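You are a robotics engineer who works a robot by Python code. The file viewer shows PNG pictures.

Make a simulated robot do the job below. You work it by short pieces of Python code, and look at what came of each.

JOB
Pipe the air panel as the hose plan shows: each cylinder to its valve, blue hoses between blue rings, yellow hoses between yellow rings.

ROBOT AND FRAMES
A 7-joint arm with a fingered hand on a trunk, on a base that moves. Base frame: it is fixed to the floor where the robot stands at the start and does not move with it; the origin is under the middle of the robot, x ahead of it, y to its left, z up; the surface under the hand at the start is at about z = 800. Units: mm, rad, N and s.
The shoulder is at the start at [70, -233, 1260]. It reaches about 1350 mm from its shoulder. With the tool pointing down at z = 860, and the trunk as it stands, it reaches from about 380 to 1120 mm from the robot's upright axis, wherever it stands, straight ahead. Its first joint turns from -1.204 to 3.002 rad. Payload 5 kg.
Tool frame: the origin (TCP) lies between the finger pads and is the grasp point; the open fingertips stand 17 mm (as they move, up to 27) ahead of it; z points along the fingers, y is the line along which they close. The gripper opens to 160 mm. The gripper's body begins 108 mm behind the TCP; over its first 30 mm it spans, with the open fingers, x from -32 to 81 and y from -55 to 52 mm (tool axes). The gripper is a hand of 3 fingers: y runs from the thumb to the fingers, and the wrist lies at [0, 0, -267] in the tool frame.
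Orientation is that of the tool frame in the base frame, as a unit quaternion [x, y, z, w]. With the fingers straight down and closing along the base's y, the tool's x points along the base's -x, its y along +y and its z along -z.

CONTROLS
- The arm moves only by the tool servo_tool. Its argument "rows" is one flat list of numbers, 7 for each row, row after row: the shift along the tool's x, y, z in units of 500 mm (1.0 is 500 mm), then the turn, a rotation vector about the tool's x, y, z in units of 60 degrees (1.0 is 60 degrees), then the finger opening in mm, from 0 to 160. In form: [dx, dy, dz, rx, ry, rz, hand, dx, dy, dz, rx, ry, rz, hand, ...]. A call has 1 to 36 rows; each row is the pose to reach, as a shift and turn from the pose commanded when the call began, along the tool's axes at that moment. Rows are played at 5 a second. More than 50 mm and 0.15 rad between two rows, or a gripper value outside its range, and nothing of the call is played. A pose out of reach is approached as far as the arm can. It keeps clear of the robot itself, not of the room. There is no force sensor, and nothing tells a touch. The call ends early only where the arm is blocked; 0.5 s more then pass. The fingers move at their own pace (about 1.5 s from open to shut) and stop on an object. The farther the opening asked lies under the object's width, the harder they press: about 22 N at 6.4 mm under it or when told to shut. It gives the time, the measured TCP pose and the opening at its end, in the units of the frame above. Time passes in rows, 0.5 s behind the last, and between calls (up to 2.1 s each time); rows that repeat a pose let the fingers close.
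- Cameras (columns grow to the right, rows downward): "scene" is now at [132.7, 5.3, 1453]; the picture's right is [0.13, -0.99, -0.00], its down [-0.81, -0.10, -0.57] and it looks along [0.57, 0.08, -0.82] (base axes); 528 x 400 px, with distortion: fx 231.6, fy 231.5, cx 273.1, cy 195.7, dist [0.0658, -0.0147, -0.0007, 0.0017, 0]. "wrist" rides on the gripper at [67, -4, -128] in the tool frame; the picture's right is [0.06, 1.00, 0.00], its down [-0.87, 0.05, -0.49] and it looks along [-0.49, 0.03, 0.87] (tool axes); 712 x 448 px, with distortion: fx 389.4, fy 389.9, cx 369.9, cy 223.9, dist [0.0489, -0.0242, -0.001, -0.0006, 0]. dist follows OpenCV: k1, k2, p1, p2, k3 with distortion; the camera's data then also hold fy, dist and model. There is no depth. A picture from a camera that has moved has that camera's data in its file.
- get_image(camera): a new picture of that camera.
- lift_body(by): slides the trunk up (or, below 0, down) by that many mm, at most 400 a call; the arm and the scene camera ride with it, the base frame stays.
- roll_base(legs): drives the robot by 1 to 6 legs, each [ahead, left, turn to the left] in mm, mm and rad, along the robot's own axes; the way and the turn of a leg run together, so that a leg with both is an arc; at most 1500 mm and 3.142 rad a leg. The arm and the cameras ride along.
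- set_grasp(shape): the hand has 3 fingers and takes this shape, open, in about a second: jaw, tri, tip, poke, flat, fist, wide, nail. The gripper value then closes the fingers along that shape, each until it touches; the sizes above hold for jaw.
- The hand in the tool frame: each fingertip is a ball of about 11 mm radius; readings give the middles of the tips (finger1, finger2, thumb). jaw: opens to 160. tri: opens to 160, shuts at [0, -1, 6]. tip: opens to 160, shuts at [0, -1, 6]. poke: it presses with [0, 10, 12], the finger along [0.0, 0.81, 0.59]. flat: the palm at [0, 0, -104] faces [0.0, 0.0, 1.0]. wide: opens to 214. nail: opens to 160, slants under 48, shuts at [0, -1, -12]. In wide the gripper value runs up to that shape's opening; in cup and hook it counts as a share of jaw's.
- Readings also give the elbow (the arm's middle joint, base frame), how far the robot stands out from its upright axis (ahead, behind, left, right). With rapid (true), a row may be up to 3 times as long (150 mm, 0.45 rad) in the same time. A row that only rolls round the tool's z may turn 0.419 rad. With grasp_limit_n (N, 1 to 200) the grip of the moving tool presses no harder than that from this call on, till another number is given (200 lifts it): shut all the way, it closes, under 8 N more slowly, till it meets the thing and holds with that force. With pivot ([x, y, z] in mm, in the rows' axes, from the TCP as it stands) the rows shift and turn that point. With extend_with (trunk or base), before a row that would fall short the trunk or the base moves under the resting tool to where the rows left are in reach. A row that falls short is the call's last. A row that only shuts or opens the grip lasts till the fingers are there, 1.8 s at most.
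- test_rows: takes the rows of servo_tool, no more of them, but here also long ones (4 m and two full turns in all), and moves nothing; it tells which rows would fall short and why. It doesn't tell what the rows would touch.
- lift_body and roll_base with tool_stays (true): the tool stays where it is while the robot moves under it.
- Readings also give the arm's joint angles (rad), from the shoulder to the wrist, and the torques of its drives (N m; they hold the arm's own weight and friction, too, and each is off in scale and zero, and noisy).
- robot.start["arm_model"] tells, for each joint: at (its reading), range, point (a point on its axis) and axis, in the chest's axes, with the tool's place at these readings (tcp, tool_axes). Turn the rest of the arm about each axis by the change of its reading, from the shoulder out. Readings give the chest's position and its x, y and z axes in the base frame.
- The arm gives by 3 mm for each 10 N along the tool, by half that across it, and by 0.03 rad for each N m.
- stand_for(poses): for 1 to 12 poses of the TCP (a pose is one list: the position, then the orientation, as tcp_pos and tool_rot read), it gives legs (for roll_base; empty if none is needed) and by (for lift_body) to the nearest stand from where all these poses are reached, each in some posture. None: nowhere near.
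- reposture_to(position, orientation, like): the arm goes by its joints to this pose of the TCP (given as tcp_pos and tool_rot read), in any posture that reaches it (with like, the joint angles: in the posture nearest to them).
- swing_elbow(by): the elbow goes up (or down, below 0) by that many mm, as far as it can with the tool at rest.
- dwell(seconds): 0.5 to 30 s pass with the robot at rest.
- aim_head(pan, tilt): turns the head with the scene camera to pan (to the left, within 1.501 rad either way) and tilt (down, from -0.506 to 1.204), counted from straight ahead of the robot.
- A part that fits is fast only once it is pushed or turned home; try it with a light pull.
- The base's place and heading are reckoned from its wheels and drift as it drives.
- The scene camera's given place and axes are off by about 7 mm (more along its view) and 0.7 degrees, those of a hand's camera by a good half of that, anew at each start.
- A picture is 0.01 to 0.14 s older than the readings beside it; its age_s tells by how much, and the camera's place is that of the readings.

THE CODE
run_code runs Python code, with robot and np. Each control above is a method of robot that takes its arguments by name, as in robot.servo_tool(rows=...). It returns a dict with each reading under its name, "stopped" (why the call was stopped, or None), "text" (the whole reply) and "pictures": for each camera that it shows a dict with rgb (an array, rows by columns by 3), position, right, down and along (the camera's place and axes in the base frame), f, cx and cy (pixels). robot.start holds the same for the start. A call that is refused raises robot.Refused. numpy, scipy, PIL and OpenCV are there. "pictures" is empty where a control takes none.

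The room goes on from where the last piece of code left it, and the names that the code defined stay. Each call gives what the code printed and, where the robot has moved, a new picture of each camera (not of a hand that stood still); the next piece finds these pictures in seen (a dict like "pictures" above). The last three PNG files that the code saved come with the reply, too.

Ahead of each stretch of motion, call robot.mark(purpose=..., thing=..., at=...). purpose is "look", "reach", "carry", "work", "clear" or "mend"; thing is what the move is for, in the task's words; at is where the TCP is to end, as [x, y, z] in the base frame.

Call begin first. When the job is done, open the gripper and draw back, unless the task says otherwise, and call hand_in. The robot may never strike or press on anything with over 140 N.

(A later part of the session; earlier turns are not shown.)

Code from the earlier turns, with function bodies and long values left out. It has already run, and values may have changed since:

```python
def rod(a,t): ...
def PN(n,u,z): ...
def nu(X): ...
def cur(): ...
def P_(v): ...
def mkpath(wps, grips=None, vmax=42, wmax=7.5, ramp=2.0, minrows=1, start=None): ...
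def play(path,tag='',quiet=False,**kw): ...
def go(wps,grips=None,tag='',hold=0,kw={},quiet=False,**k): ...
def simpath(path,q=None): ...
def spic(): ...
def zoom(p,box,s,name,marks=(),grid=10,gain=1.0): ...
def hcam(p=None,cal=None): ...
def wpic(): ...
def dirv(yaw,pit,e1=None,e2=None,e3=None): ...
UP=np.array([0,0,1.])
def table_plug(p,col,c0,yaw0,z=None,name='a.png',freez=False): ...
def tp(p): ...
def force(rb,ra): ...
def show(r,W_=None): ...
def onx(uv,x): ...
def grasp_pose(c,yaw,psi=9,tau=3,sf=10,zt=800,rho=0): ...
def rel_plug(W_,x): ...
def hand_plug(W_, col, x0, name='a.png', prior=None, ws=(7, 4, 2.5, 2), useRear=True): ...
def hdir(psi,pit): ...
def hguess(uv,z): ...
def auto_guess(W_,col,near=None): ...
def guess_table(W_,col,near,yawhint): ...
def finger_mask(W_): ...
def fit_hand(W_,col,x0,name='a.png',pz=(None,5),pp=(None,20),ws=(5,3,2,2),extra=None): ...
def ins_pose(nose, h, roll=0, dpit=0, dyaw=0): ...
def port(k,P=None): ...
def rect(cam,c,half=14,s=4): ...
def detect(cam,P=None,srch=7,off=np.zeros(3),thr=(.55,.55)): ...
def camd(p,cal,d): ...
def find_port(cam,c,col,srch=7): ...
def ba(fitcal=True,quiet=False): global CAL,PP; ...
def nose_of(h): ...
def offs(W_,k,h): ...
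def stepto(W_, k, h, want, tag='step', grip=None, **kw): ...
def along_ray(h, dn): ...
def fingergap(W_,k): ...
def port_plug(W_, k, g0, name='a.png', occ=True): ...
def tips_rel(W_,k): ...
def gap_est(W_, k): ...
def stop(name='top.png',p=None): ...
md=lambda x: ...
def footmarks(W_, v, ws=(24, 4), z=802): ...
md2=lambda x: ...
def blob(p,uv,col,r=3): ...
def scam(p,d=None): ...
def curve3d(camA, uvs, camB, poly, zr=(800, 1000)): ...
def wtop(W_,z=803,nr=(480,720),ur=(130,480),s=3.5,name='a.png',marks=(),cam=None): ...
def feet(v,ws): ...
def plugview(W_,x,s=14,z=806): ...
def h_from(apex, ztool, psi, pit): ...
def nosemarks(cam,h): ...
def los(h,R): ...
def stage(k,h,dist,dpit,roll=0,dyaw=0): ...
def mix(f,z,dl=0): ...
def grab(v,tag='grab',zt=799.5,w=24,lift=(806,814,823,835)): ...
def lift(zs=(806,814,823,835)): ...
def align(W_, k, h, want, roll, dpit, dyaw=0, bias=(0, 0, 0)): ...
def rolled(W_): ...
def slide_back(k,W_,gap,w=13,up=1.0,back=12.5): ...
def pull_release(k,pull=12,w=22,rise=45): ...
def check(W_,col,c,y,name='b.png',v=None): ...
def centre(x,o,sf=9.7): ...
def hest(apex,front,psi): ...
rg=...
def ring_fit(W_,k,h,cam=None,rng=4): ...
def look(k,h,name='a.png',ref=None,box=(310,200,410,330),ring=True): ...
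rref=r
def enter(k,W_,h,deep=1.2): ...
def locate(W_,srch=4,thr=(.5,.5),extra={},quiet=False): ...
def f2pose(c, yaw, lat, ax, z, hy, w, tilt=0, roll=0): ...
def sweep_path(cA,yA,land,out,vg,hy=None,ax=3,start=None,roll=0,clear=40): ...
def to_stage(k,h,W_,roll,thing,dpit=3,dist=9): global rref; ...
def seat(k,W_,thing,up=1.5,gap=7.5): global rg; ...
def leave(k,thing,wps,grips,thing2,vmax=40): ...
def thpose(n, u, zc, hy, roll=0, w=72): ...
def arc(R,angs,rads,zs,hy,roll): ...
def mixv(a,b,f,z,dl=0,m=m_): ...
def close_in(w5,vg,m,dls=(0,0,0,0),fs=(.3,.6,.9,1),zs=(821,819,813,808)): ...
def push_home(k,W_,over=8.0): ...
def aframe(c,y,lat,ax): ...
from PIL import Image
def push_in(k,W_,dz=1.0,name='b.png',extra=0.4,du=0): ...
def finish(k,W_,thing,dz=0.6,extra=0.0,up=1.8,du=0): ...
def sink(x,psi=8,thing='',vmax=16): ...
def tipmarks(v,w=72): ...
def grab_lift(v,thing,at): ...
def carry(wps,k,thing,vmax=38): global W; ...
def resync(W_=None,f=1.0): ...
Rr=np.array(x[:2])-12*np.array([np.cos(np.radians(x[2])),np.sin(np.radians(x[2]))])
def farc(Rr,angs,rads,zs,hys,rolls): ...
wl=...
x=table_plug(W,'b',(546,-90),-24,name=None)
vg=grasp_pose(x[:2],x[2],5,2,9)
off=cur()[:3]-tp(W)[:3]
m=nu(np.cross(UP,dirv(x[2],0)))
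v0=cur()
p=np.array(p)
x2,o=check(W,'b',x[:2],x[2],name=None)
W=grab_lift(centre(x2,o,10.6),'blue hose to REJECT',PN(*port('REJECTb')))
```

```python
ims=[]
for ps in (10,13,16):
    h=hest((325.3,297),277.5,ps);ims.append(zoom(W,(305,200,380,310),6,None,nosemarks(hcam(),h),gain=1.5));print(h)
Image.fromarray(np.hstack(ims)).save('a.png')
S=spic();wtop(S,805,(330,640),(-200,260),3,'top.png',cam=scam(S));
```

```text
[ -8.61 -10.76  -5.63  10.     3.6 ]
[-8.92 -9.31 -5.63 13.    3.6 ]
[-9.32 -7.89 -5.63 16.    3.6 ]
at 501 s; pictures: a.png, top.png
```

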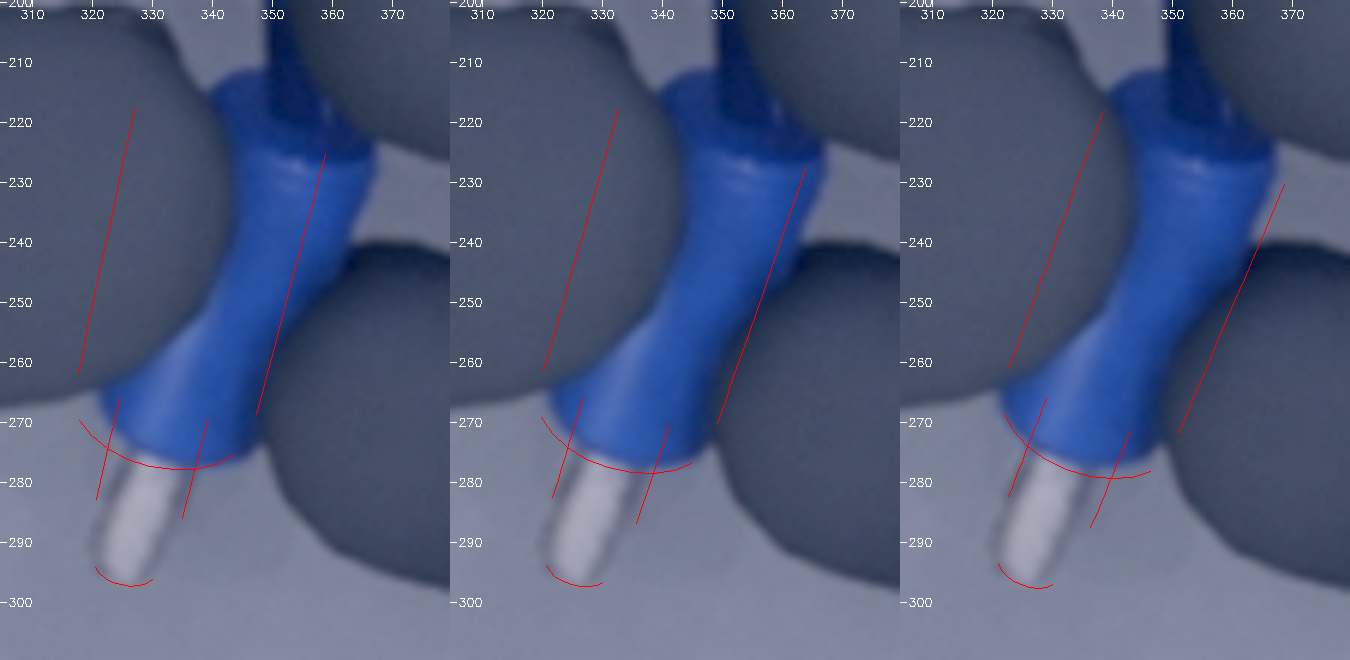

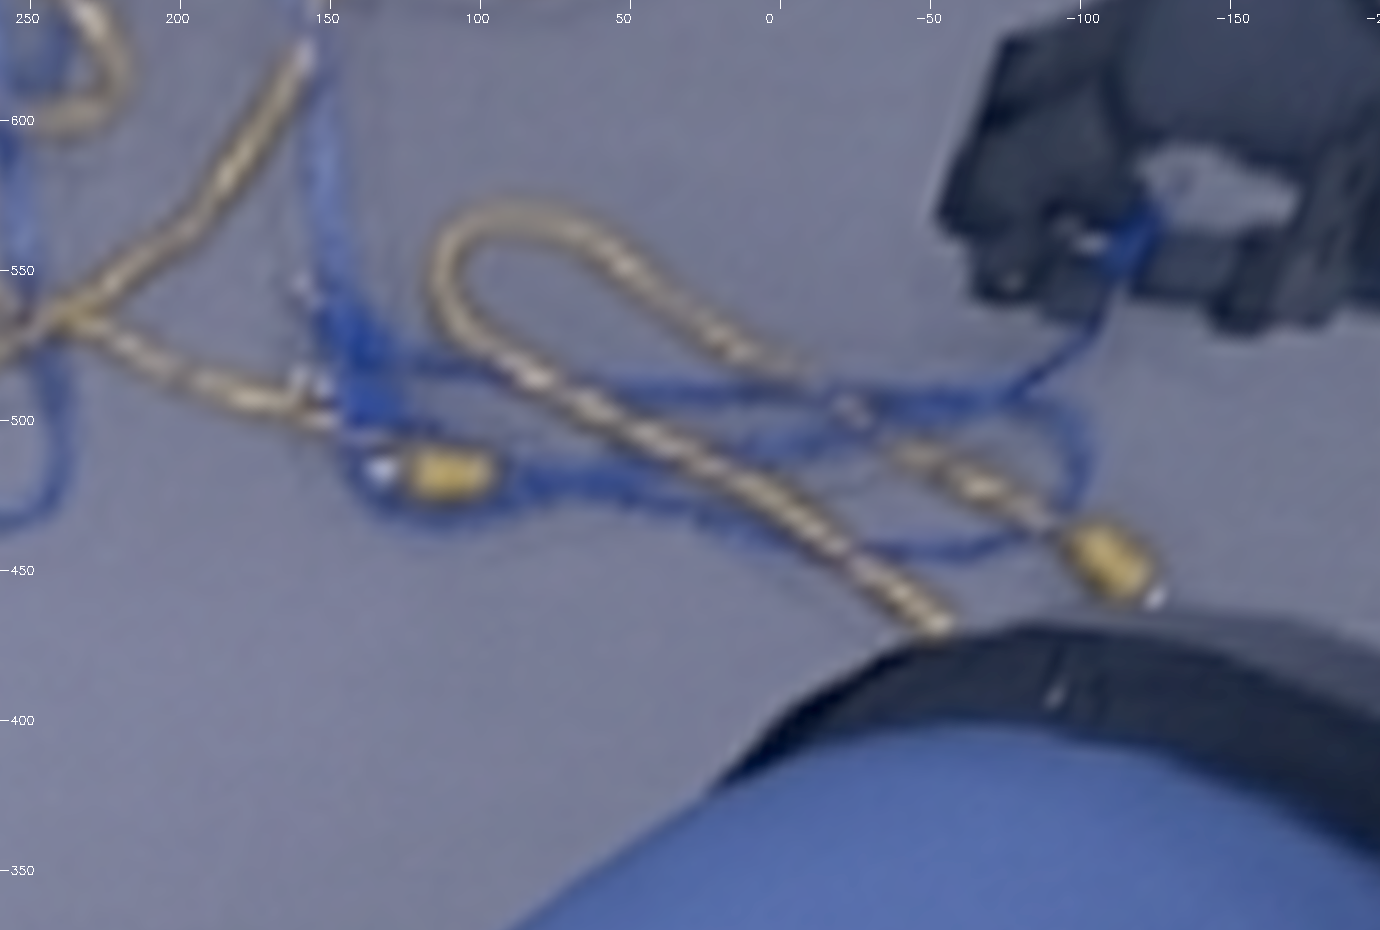

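```python
h=hest((324.6,297),277.2,15);k='REJECTb';vs=stage(k,h,50,3,roll=-14);print(h,vs)
wps=[[540,-70,900,-10,3,-3],[575,-20,1010,6,5,-10],list(vs+[-14,0,12,0,0,0]),list(vs)]
carry(wps,k,'blue hose to REJECT',vmax=32)
S=spic();wtop(S,805,(300,760),(-230,400),2,'top.png',cam=scam(S));
```

```text
[-9.   -8.64 -5.66 15.    3.12] [ 640.46    1.54 1013.28   15.53    2.31  -15.1 ]
  ok [ 1.29  1.36 -1.7   2.06 -1.4  -0.46  0.77] elbow [ 416.2  -267.73 1504.72]
11 every row is in reach
fingertips at the last pose, as now bent (base frame): [[590.0, -200.0, 1023.0], [620.0, -202.0, 1024.0], [604.0, -224.0, 1032.0]]
t 503.8 nuz [ 640.75    0.87 1013.  ] ytr [ 15.64   2.33 -15.46] w 0.1 tips [[15.0, 4.4, -11.4], [-15.3, 4.4, -11.3], [-0.5, -20.2, -13.0]] stopped None
   q [1.492, 1.358, -1.93, 2.086, -1.365, -0.452, 0.798] tau [23.15, 4.99, 16.15, -1.7, -0.53, 0.07, -0.33] elbow [ 423.2  -257.44 1526.8 ] trunk [-942.0, -3.0]
   err nuz [ 0.3  -0.67 -0.28] ang [ 0.11  0.03 -0.36]
locate ['PUNCHy'] [ 0.46 -0.24  0.48 -0.08 -0.3  -0.09] rms 0.26
locate ['PUNCHy'] [ 0.46 -0.24  0.48 -0.08 -0.3  -0.09] rms 0.26
nose - port [-33.41   4.07  35.32] plug yaw,pitch 0.2 3.1
  cmd-true [-0.98 -0.09 -0.23] w 0.1 [[15.0, 4.4, -11.4], [-15.3, 4.4, -11.3], [-0.5, -20.2, -13.0]] F
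at 504 s; pictures: scene, wrist, a.png, top.png
```

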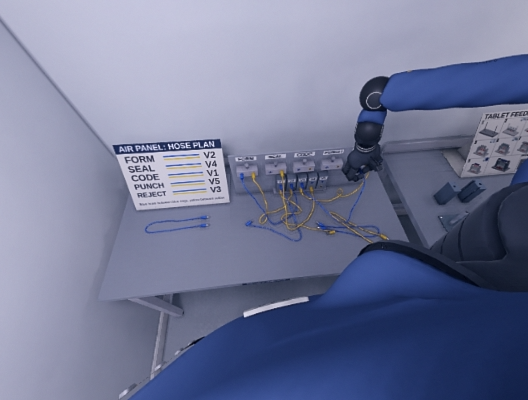

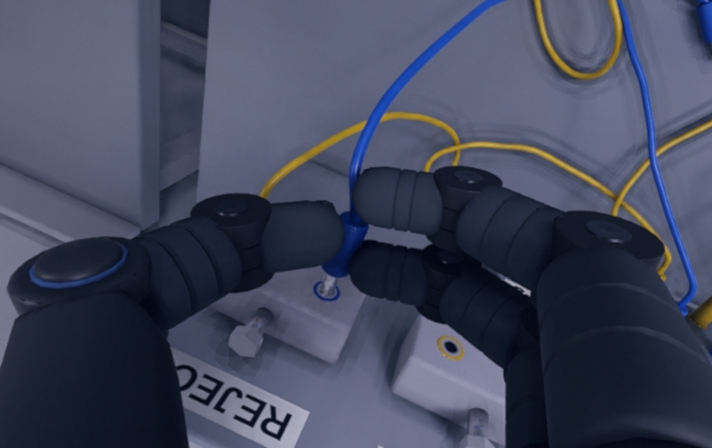

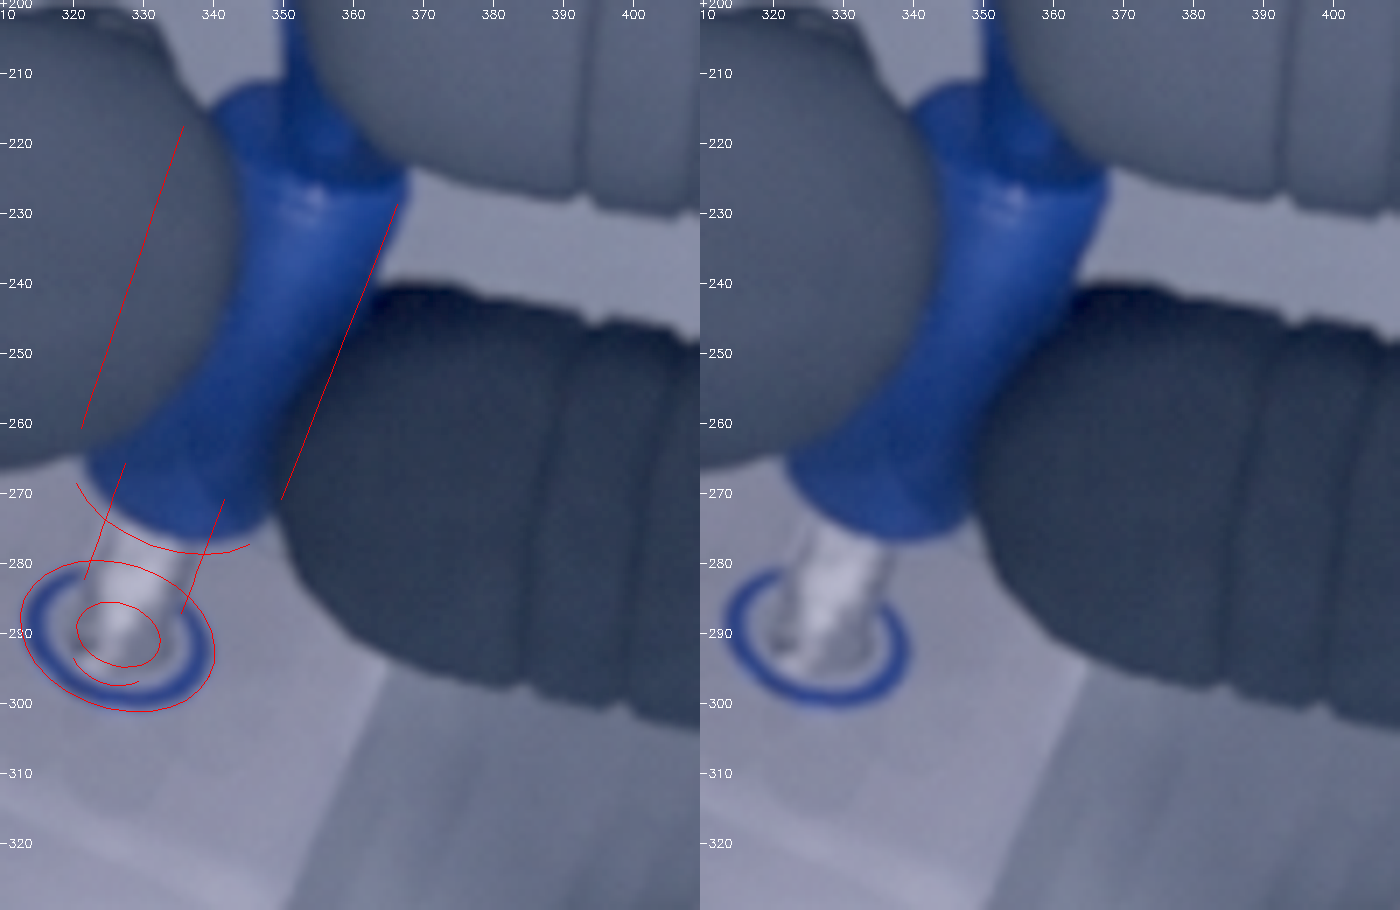

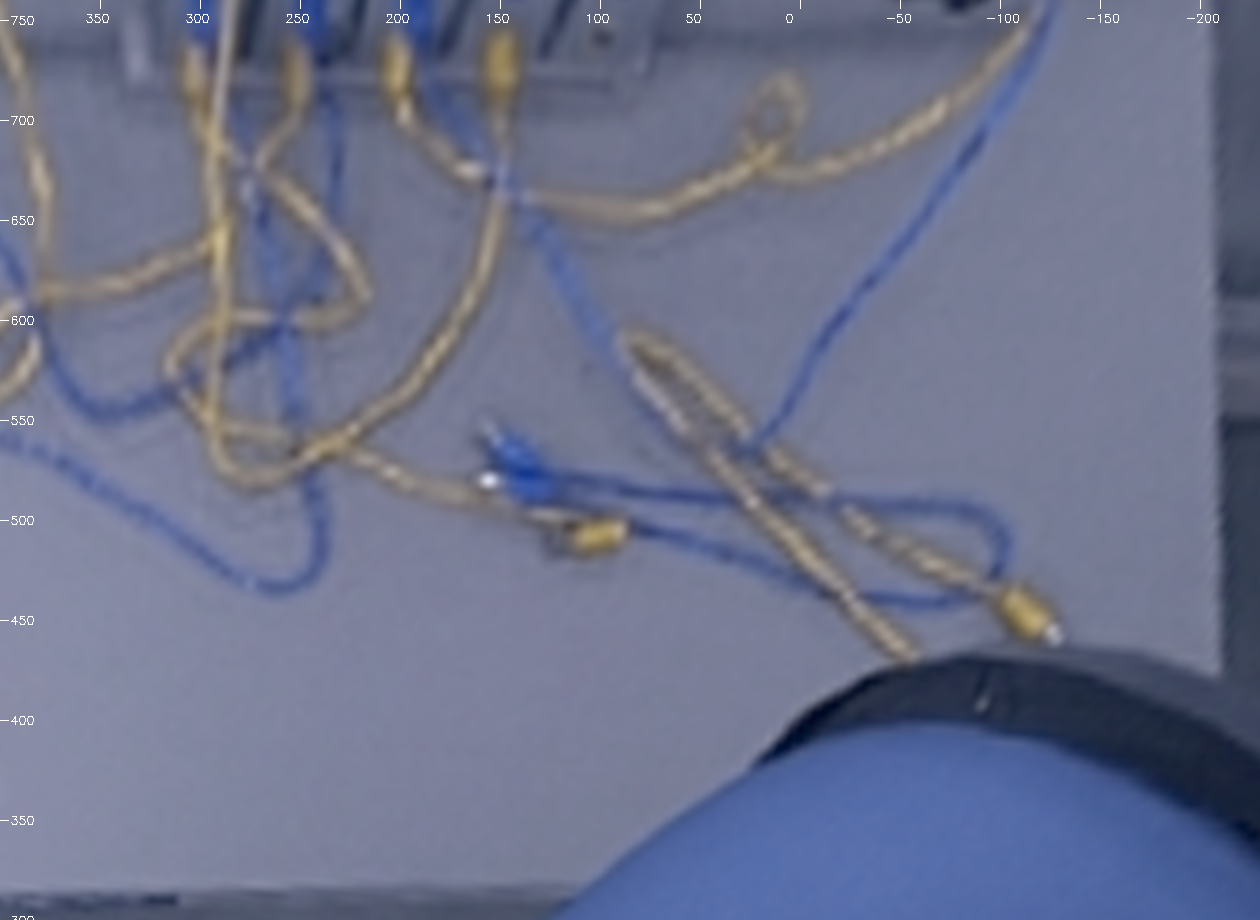

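```python
h=h_from((324.7,296.4),-5.1,15,2.0)
def slide_back(k,W_,gap,w=13,up=1.0,back=12.5):
    o=tips_rel(W_,k);ey,ez=rolled(W_);v=cur();t,R=W_['true']
    v2=v.copy();v2[3]=min(v[3],8.0);dy=v2[3]-v[3]
    R2=rod(UP,np.radians(dy))@R
    f2=nu(t+R2@np.array([-15,w/2+11,-12]))-port(k);th=nu(t+R2@np.array([0,-w/2-12.6,-12.7]))-port(k)
    dl=-((f2@ey+th@ey)/2+0.6);dz=up-1.2-th@ez;dn=-(gap+24+back-.6)-th[0];print('slide',round(dn,1),round(dl,1),round(dz,1),'yaw',round(dy,1))
    v1=v.copy();v1[:3]+=np.array([-.5,0,0])+ey*dl*.5+ez*dz*.3;v2[:3]+=np.array([dn,0,0])+ey*dl+ez*dz
    v1b=v1.copy();v1b[:3]+=ey*dl*.5
    p=np.vstack([np.r_[v1,w],np.r_[v1b,w],mkpath([v2],[w],vmax=9,ramp=1,start=v1b)]);p[:,6]=w
    return play(p,'slide back',True)
W=to_stage(k,h,W,-14,'blue hose to REJECT',dpit=3)
```

```text
locate ['PUNCHy'] [ 0.12 -0.02  0.12 -0.   -0.07 -0.01] rms 0.06
  ring shift [-0.2  0. ] score 39.1 n 38
nose - port [-5.4   0.88  7.9 ] plug yaw,pitch 0.4 3.2
  cmd-true [-1.06  0.36 -1.51] w 0.1 [[15.0, 4.4, -11.4], [-15.3, 4.4, -11.3], [-0.5, -20.2, -13.0]] F
at 506 s; pictures: scene, wrist, a.png
```

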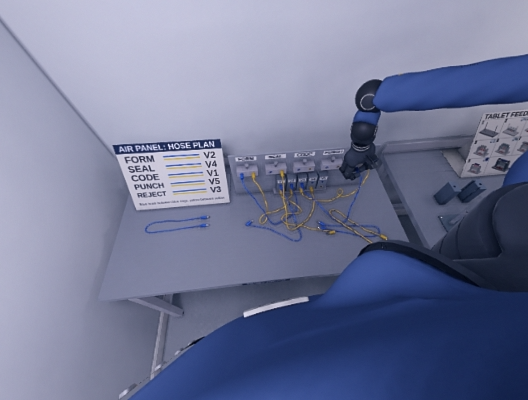

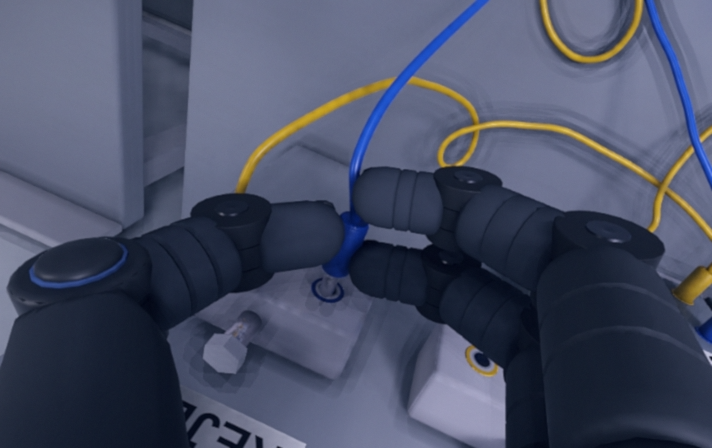

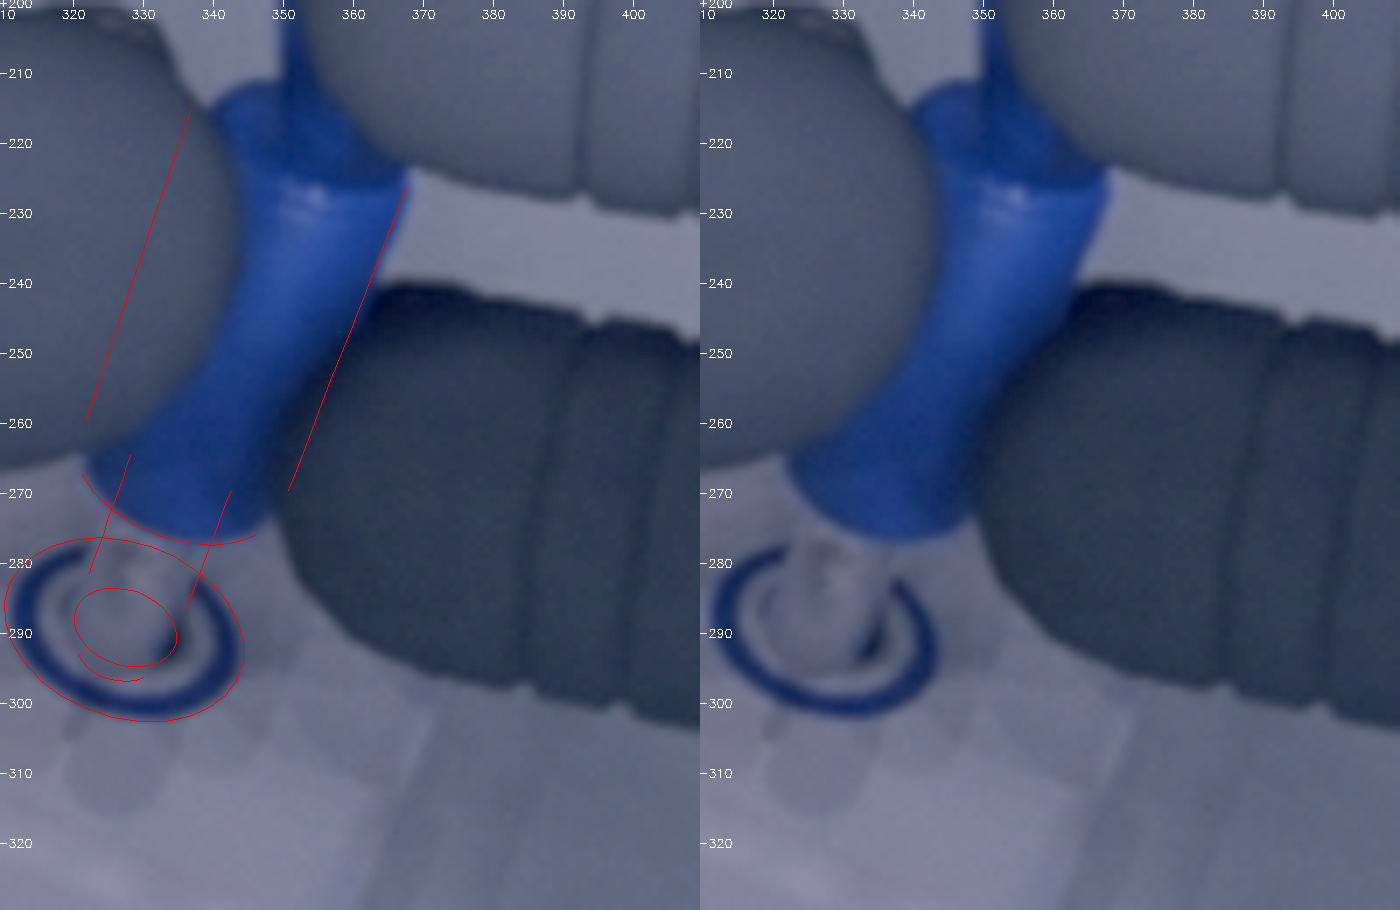

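```python
W=enter(k,W,h,deep=0.6)
```

```text
ring shift [2.8 0.4] score 39.1 n 54
nose - port [ 1.34  0.1  -0.21] plug yaw,pitch 0.3 3.2
  cmd-true [-0.98  0.18 -1.74] w 0.1 [[15.0, 4.4, -11.4], [-15.3, 4.4, -11.3], [-0.5, -20.2, -13.0]] F [-1.05 -1.14 -0.21]
  tips to face [40.4, 11.3, 18.2]
at 508 s; pictures: scene, wrist, a.png
```

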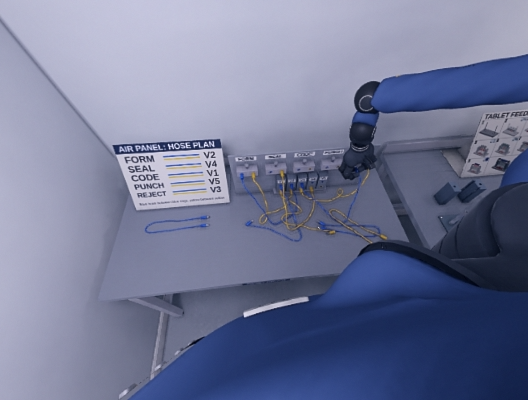

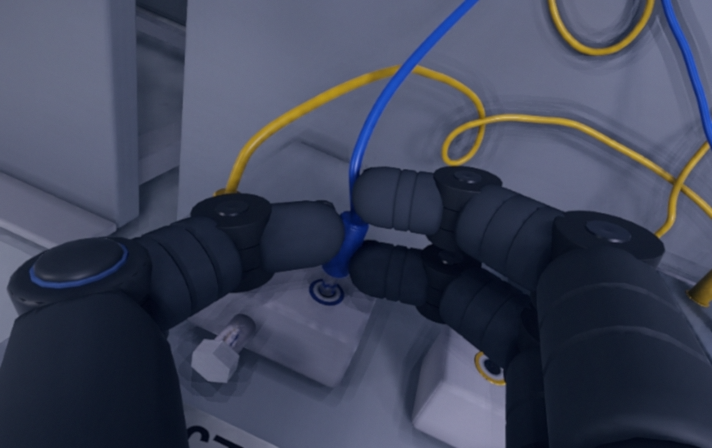

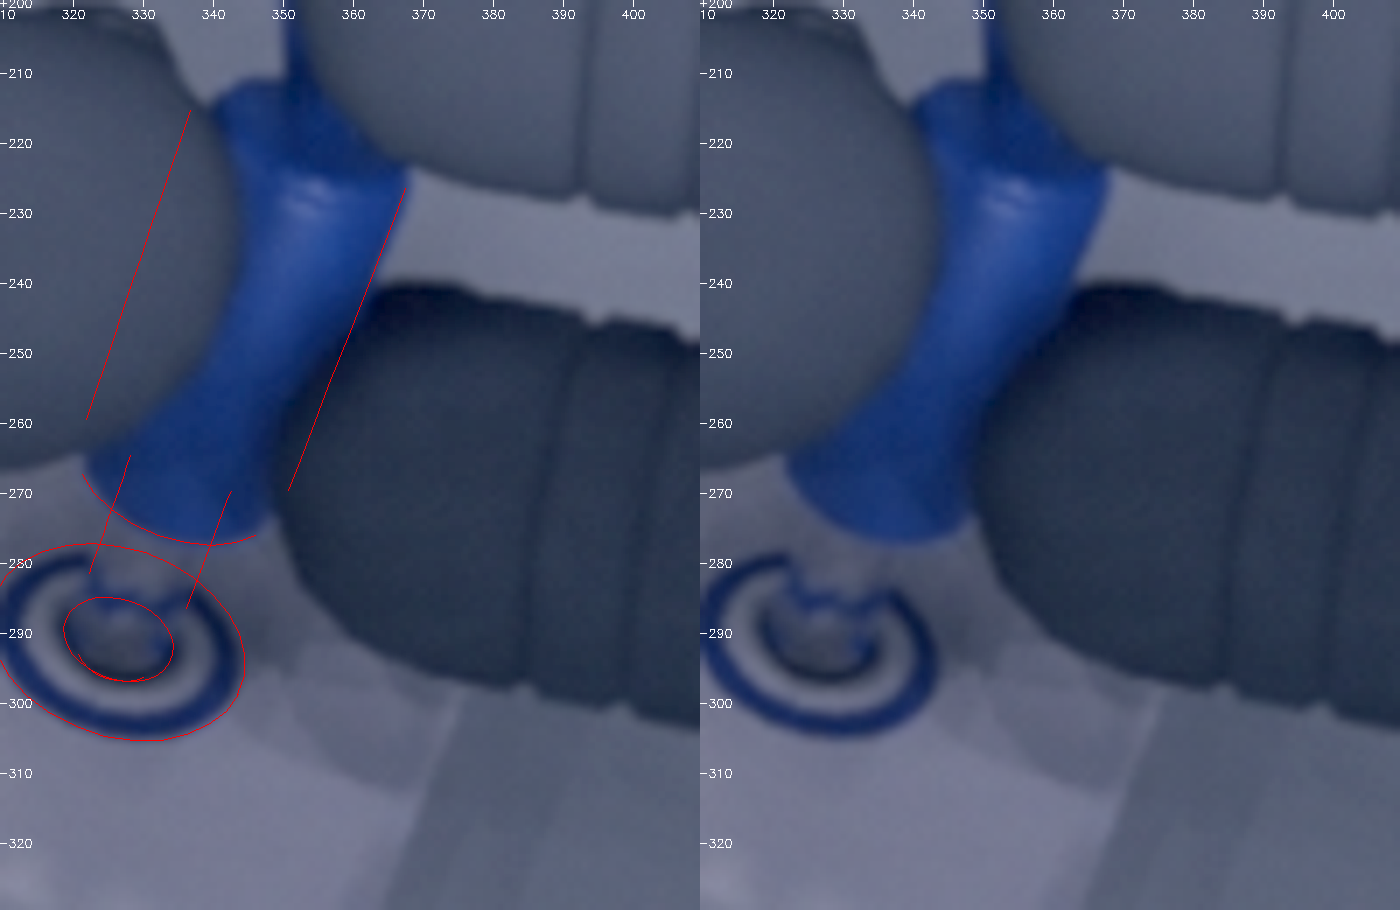

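```python
W,g=push_in(k,W,dz=0.5,name='c.png',extra=-2.2)
```

```text
tips rel port [[-50.5, 6.3, -0.3], [-21.4, 14.7, 0.3], [-29.3, -11.9, 8.0]]
push in 10.5
  ring shift [ 2.  -1.6] score 32.0 n 31
nose - port [ 8.24  0.53 -0.12] plug yaw,pitch 0.3 3.0
  cmd-true [ 2.67 -0.11 -1.45] w 0.1 [[15.0, 4.4, -11.4], [-14.6, 5.2, -10.7], [0.7, -19.5, -12.6]] F [-9.68 -2.41  4.54]
gap -1.3
  tips rel port [[-43.6, 6.7, -0.1], [-15.3, 15.5, -0.4], [-23.7, -11.2, 7.6]]
at 509 s; pictures: scene, wrist, c.png
```

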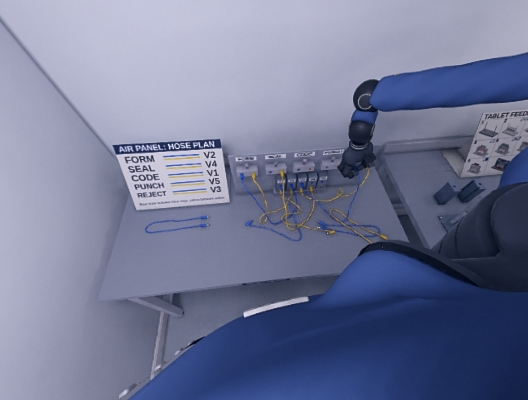

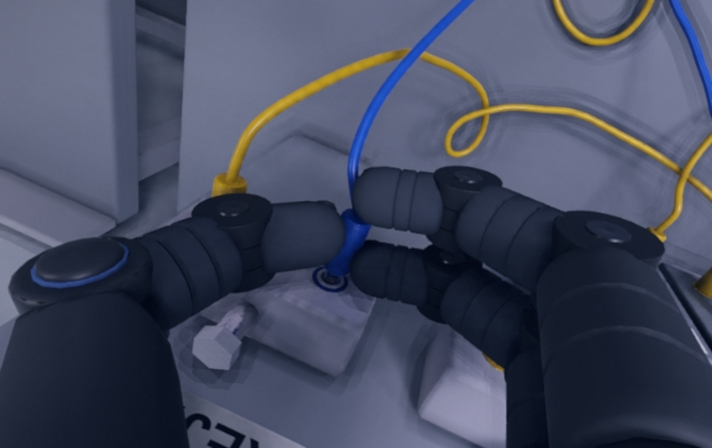

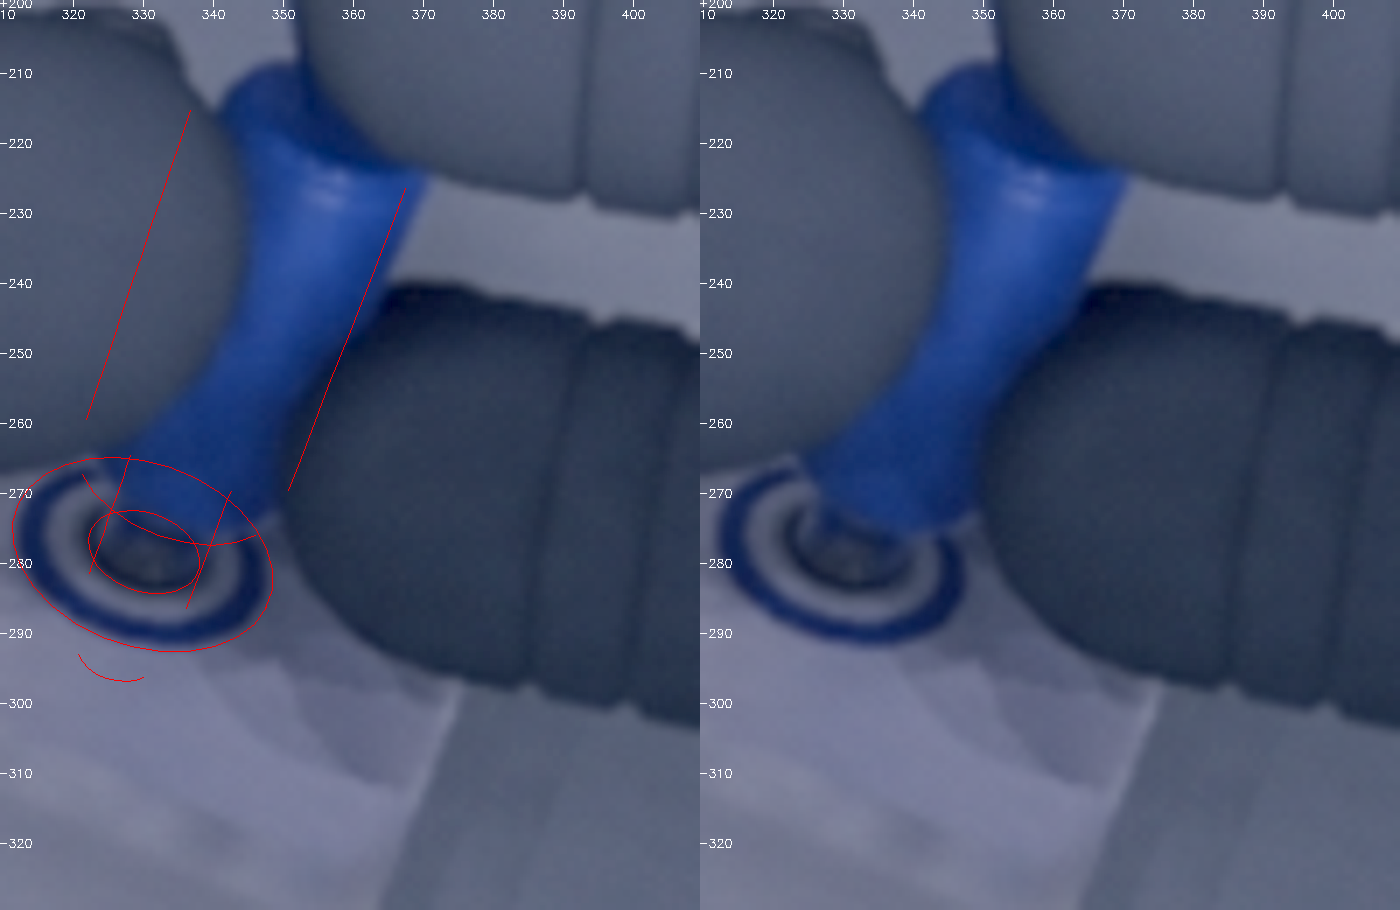

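```python
def slide_back(k,W_,gap,w=13,up=1.0,back=12.5):
    o=tips_rel(W_,k);ey,ez=rolled(W_);v=cur();t,R=W_['true']
    v2=v.copy();v2[3]=min(v[3],8.0);dy=v2[3]-v[3]
    R2=rod(UP,np.radians(dy))@R
    spring=np.clip(v[0]-nu(t)[0]-rest[0],0,5)
    f2=nu(t+R2@np.array([-15,w/2+11,-12]))-port(k);th=nu(t+R2@np.array([0,-w/2-12.6,-12.7]))-port(k)
    dl=-((f2@ey+th@ey)/2+0.6);dz=up-1.2-th@ez;dn=-(gap+24+back-1.2)-th[0]-spring;print('slide',round(dn,1),round(dl,1),round(dz,1),'yaw',round(dy,1),'spring',round(spring,1))
    v1=v.copy();v1[:3]+=np.array([-.5-spring*.6,0,0])+ey*dl*.4+ez*dz*.2;v2[:3]+=np.array([dn,0,0])+ey*dl+ez*dz
    v1b=v1.copy();v1b[:3]+=ey*dl*.6+np.array([-spring*.4,0,0])
    p=np.vstack([np.r_[v1,w],np.r_[v1b,w],mkpath([v2],[w],vmax=9,ramp=1,start=v1b)]);p[:,6]=w
    return play(p,'slide back',True)
def enter(k,W_,h,deep=1.2):
    global rest
    L=los(h,W_['true'][1]);stepto(W_,k,h,np.array([1.0,0,0])+L*deep,vmax=5,ramp=1)
    W_=look(k,h,'a.png',rref);fingergap(W_,k);rest=cur()[:3]-nu(W_['true'][0]);return W_
def push_home(k,W_,over=8.0):
    o=tips_rel(W_,k);ey,ez=rolled(W_);v=cur();d=-33.4-o[2,0]+over-1.0;v2=v.copy();v2[:3]+=np.array([d,0,0])+ez*.3;print('push',round(d,1))
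    p=np.vstack([np.r_[v,0],np.r_[v,0],mkpath([v2],[0],vmax=4,ramp=1)]);p[:,6]=0
    return play(p,'push home',True,grasp_limit_n=5)
rest=np.array([-1,.2,-1.7])
W=seat(k,W,'blue hose at REJECT',up=1.8)
```

```text
tips rel port [[-43.6, 6.7, -0.1], [-15.3, 15.5, -0.4], [-23.7, -11.2, 7.6]]
slide -21.4 -7.1 -3.8 yaw -7.5 spring 3.7
locate ['PUNCHy'] [-0.04 -1.39 -0.14 -0.22  0.05 -0.25] rms 0.44
locate ['PUNCHy'] [-0.04 -1.39 -0.14 -0.22  0.05 -0.25] rms 0.44
nose - port [-10.68 -10.83  -1.82] plug yaw,pitch -7.1 3.3
  cmd-true [-0.58 -1.17 -1.33] w 14.8 [[14.4, 17.4, -12.0], [-15.2, 18.4, -11.9], [0.1, -19.0, -14.4]] F [-2.36  0.72  2.61]
REJECTb gap [ 3.67 -0.51 -0.55 -0.63 -4.32] rms 2.79 n 37
  tips rel port [[-62.6, 14.6, -4.7], [-33.5, 20.1, -4.3], [-43.5, -17.4, 7.4]]
  tips rel port [[-62.6, 14.6, -4.7], [-33.5, 20.1, -4.3], [-43.5, -17.4, 7.4]]
push 17.1
locate ['V4b'] [ 0.94 -0.54  0.25 -0.17 -0.43 -0.34] rms 0.42
locate ['V4b'] [ 0.94 -0.54  0.25 -0.17 -0.43 -0.34] rms 0.42
nose - port [  1.4  -12.2   -2.57] plug yaw,pitch -7.2 3.0
  cmd-true [ 4.45  0.23 -0.47] w 0.0 [[15.3, 4.4, -11.8], [-15.2, 11.3, -11.8], [0.6, -7.0, -14.1]] F [-26.4    3.31   1.89]
-1.5
  tips rel port [[-49.5, 0.8, -2.0], [-20.3, 11.9, -3.2], [-33.5, -7.3, 3.4]]
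at 513 s; pictures: scene, wrist, b.png, a.png
```

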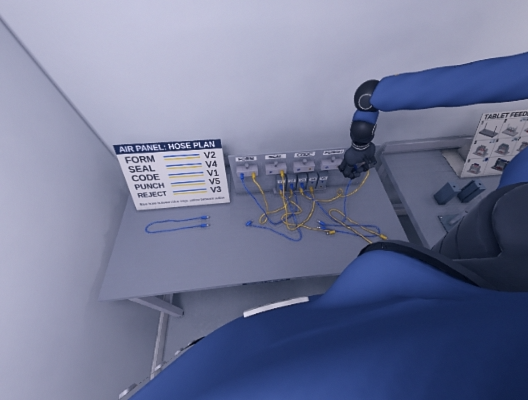

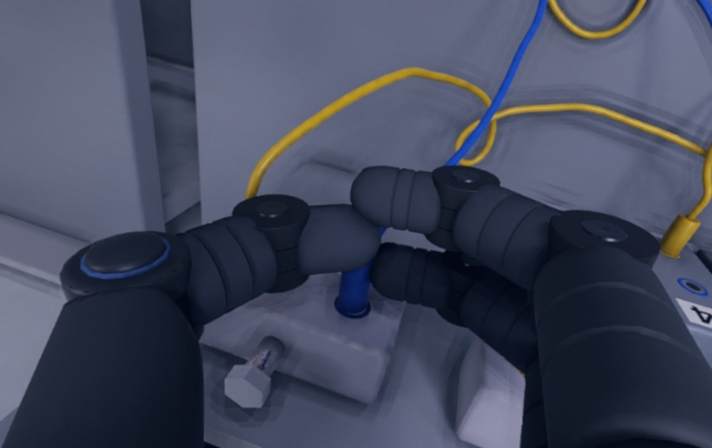

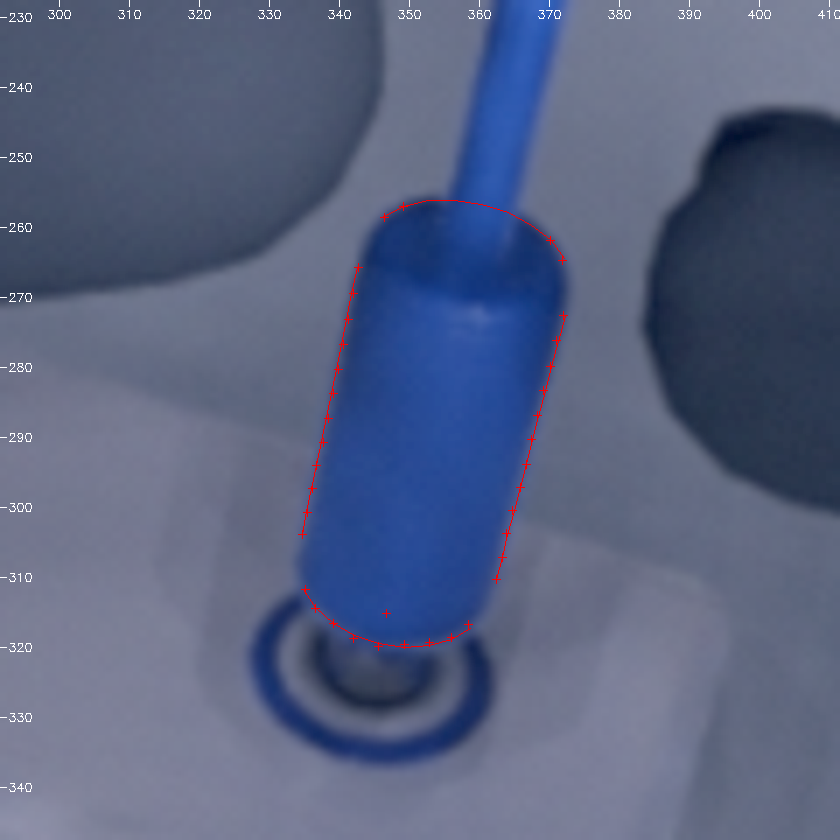

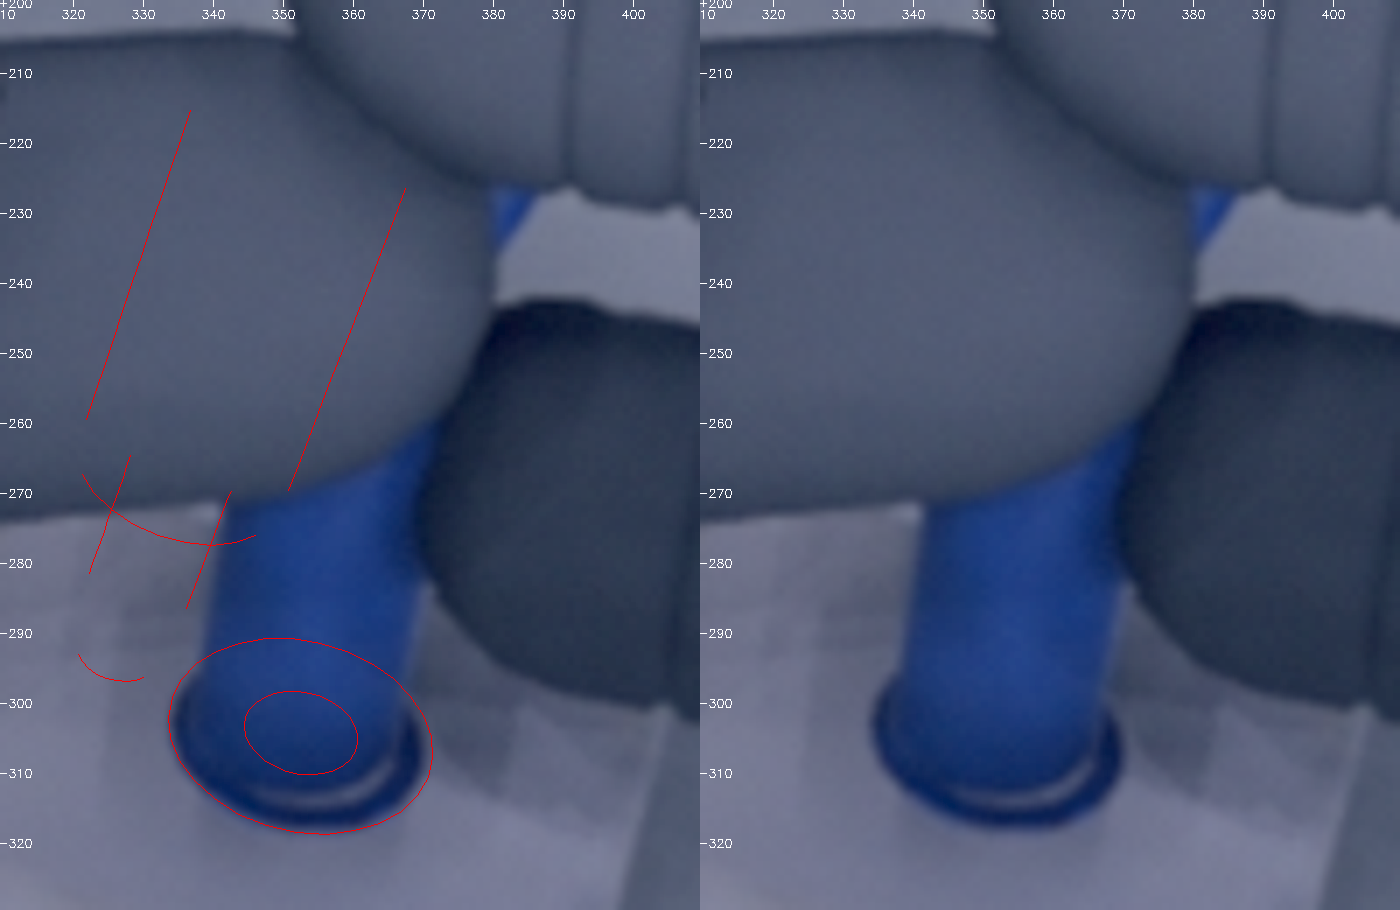

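```python
v=cur();v[:3]+=[3.0,0,0]
go([v],[0],'push home',vmax=2,ramp=1,quiet=True,kw=dict(grasp_limit_n=5))
W=look(k,h,'a.png',rg,ring=False);print(gap_est(W,k));tips_rel(W,k)
S=spic();wtop(S,805,(330,640),(-200,260),3,'top.png',cam=scam(S));
```

```text
locate ['V4b'] [ 1.   -0.39  0.33 -0.1  -0.47 -0.3 ] rms 0.42
locate ['V4b'] [ 1.   -0.39  0.33 -0.1  -0.47 -0.3 ] rms 0.42
nose - port [  1.8  -12.05  -2.39] plug yaw,pitch -7.2 3.0
  cmd-true [ 7.04  0.07 -0.64] w 0.0 [[15.3, 4.4, -11.8], [-15.2, 11.3, -11.8], [0.6, -7.0, -14.1]] F [-21.68   1.81   2.47]
-1.5
  tips rel port [[-49.1, 0.9, -1.9], [-19.9, 12.1, -3.1], [-33.1, -7.2, 3.6]]
at 514 s; pictures: scene, wrist, a.png, top.png
```

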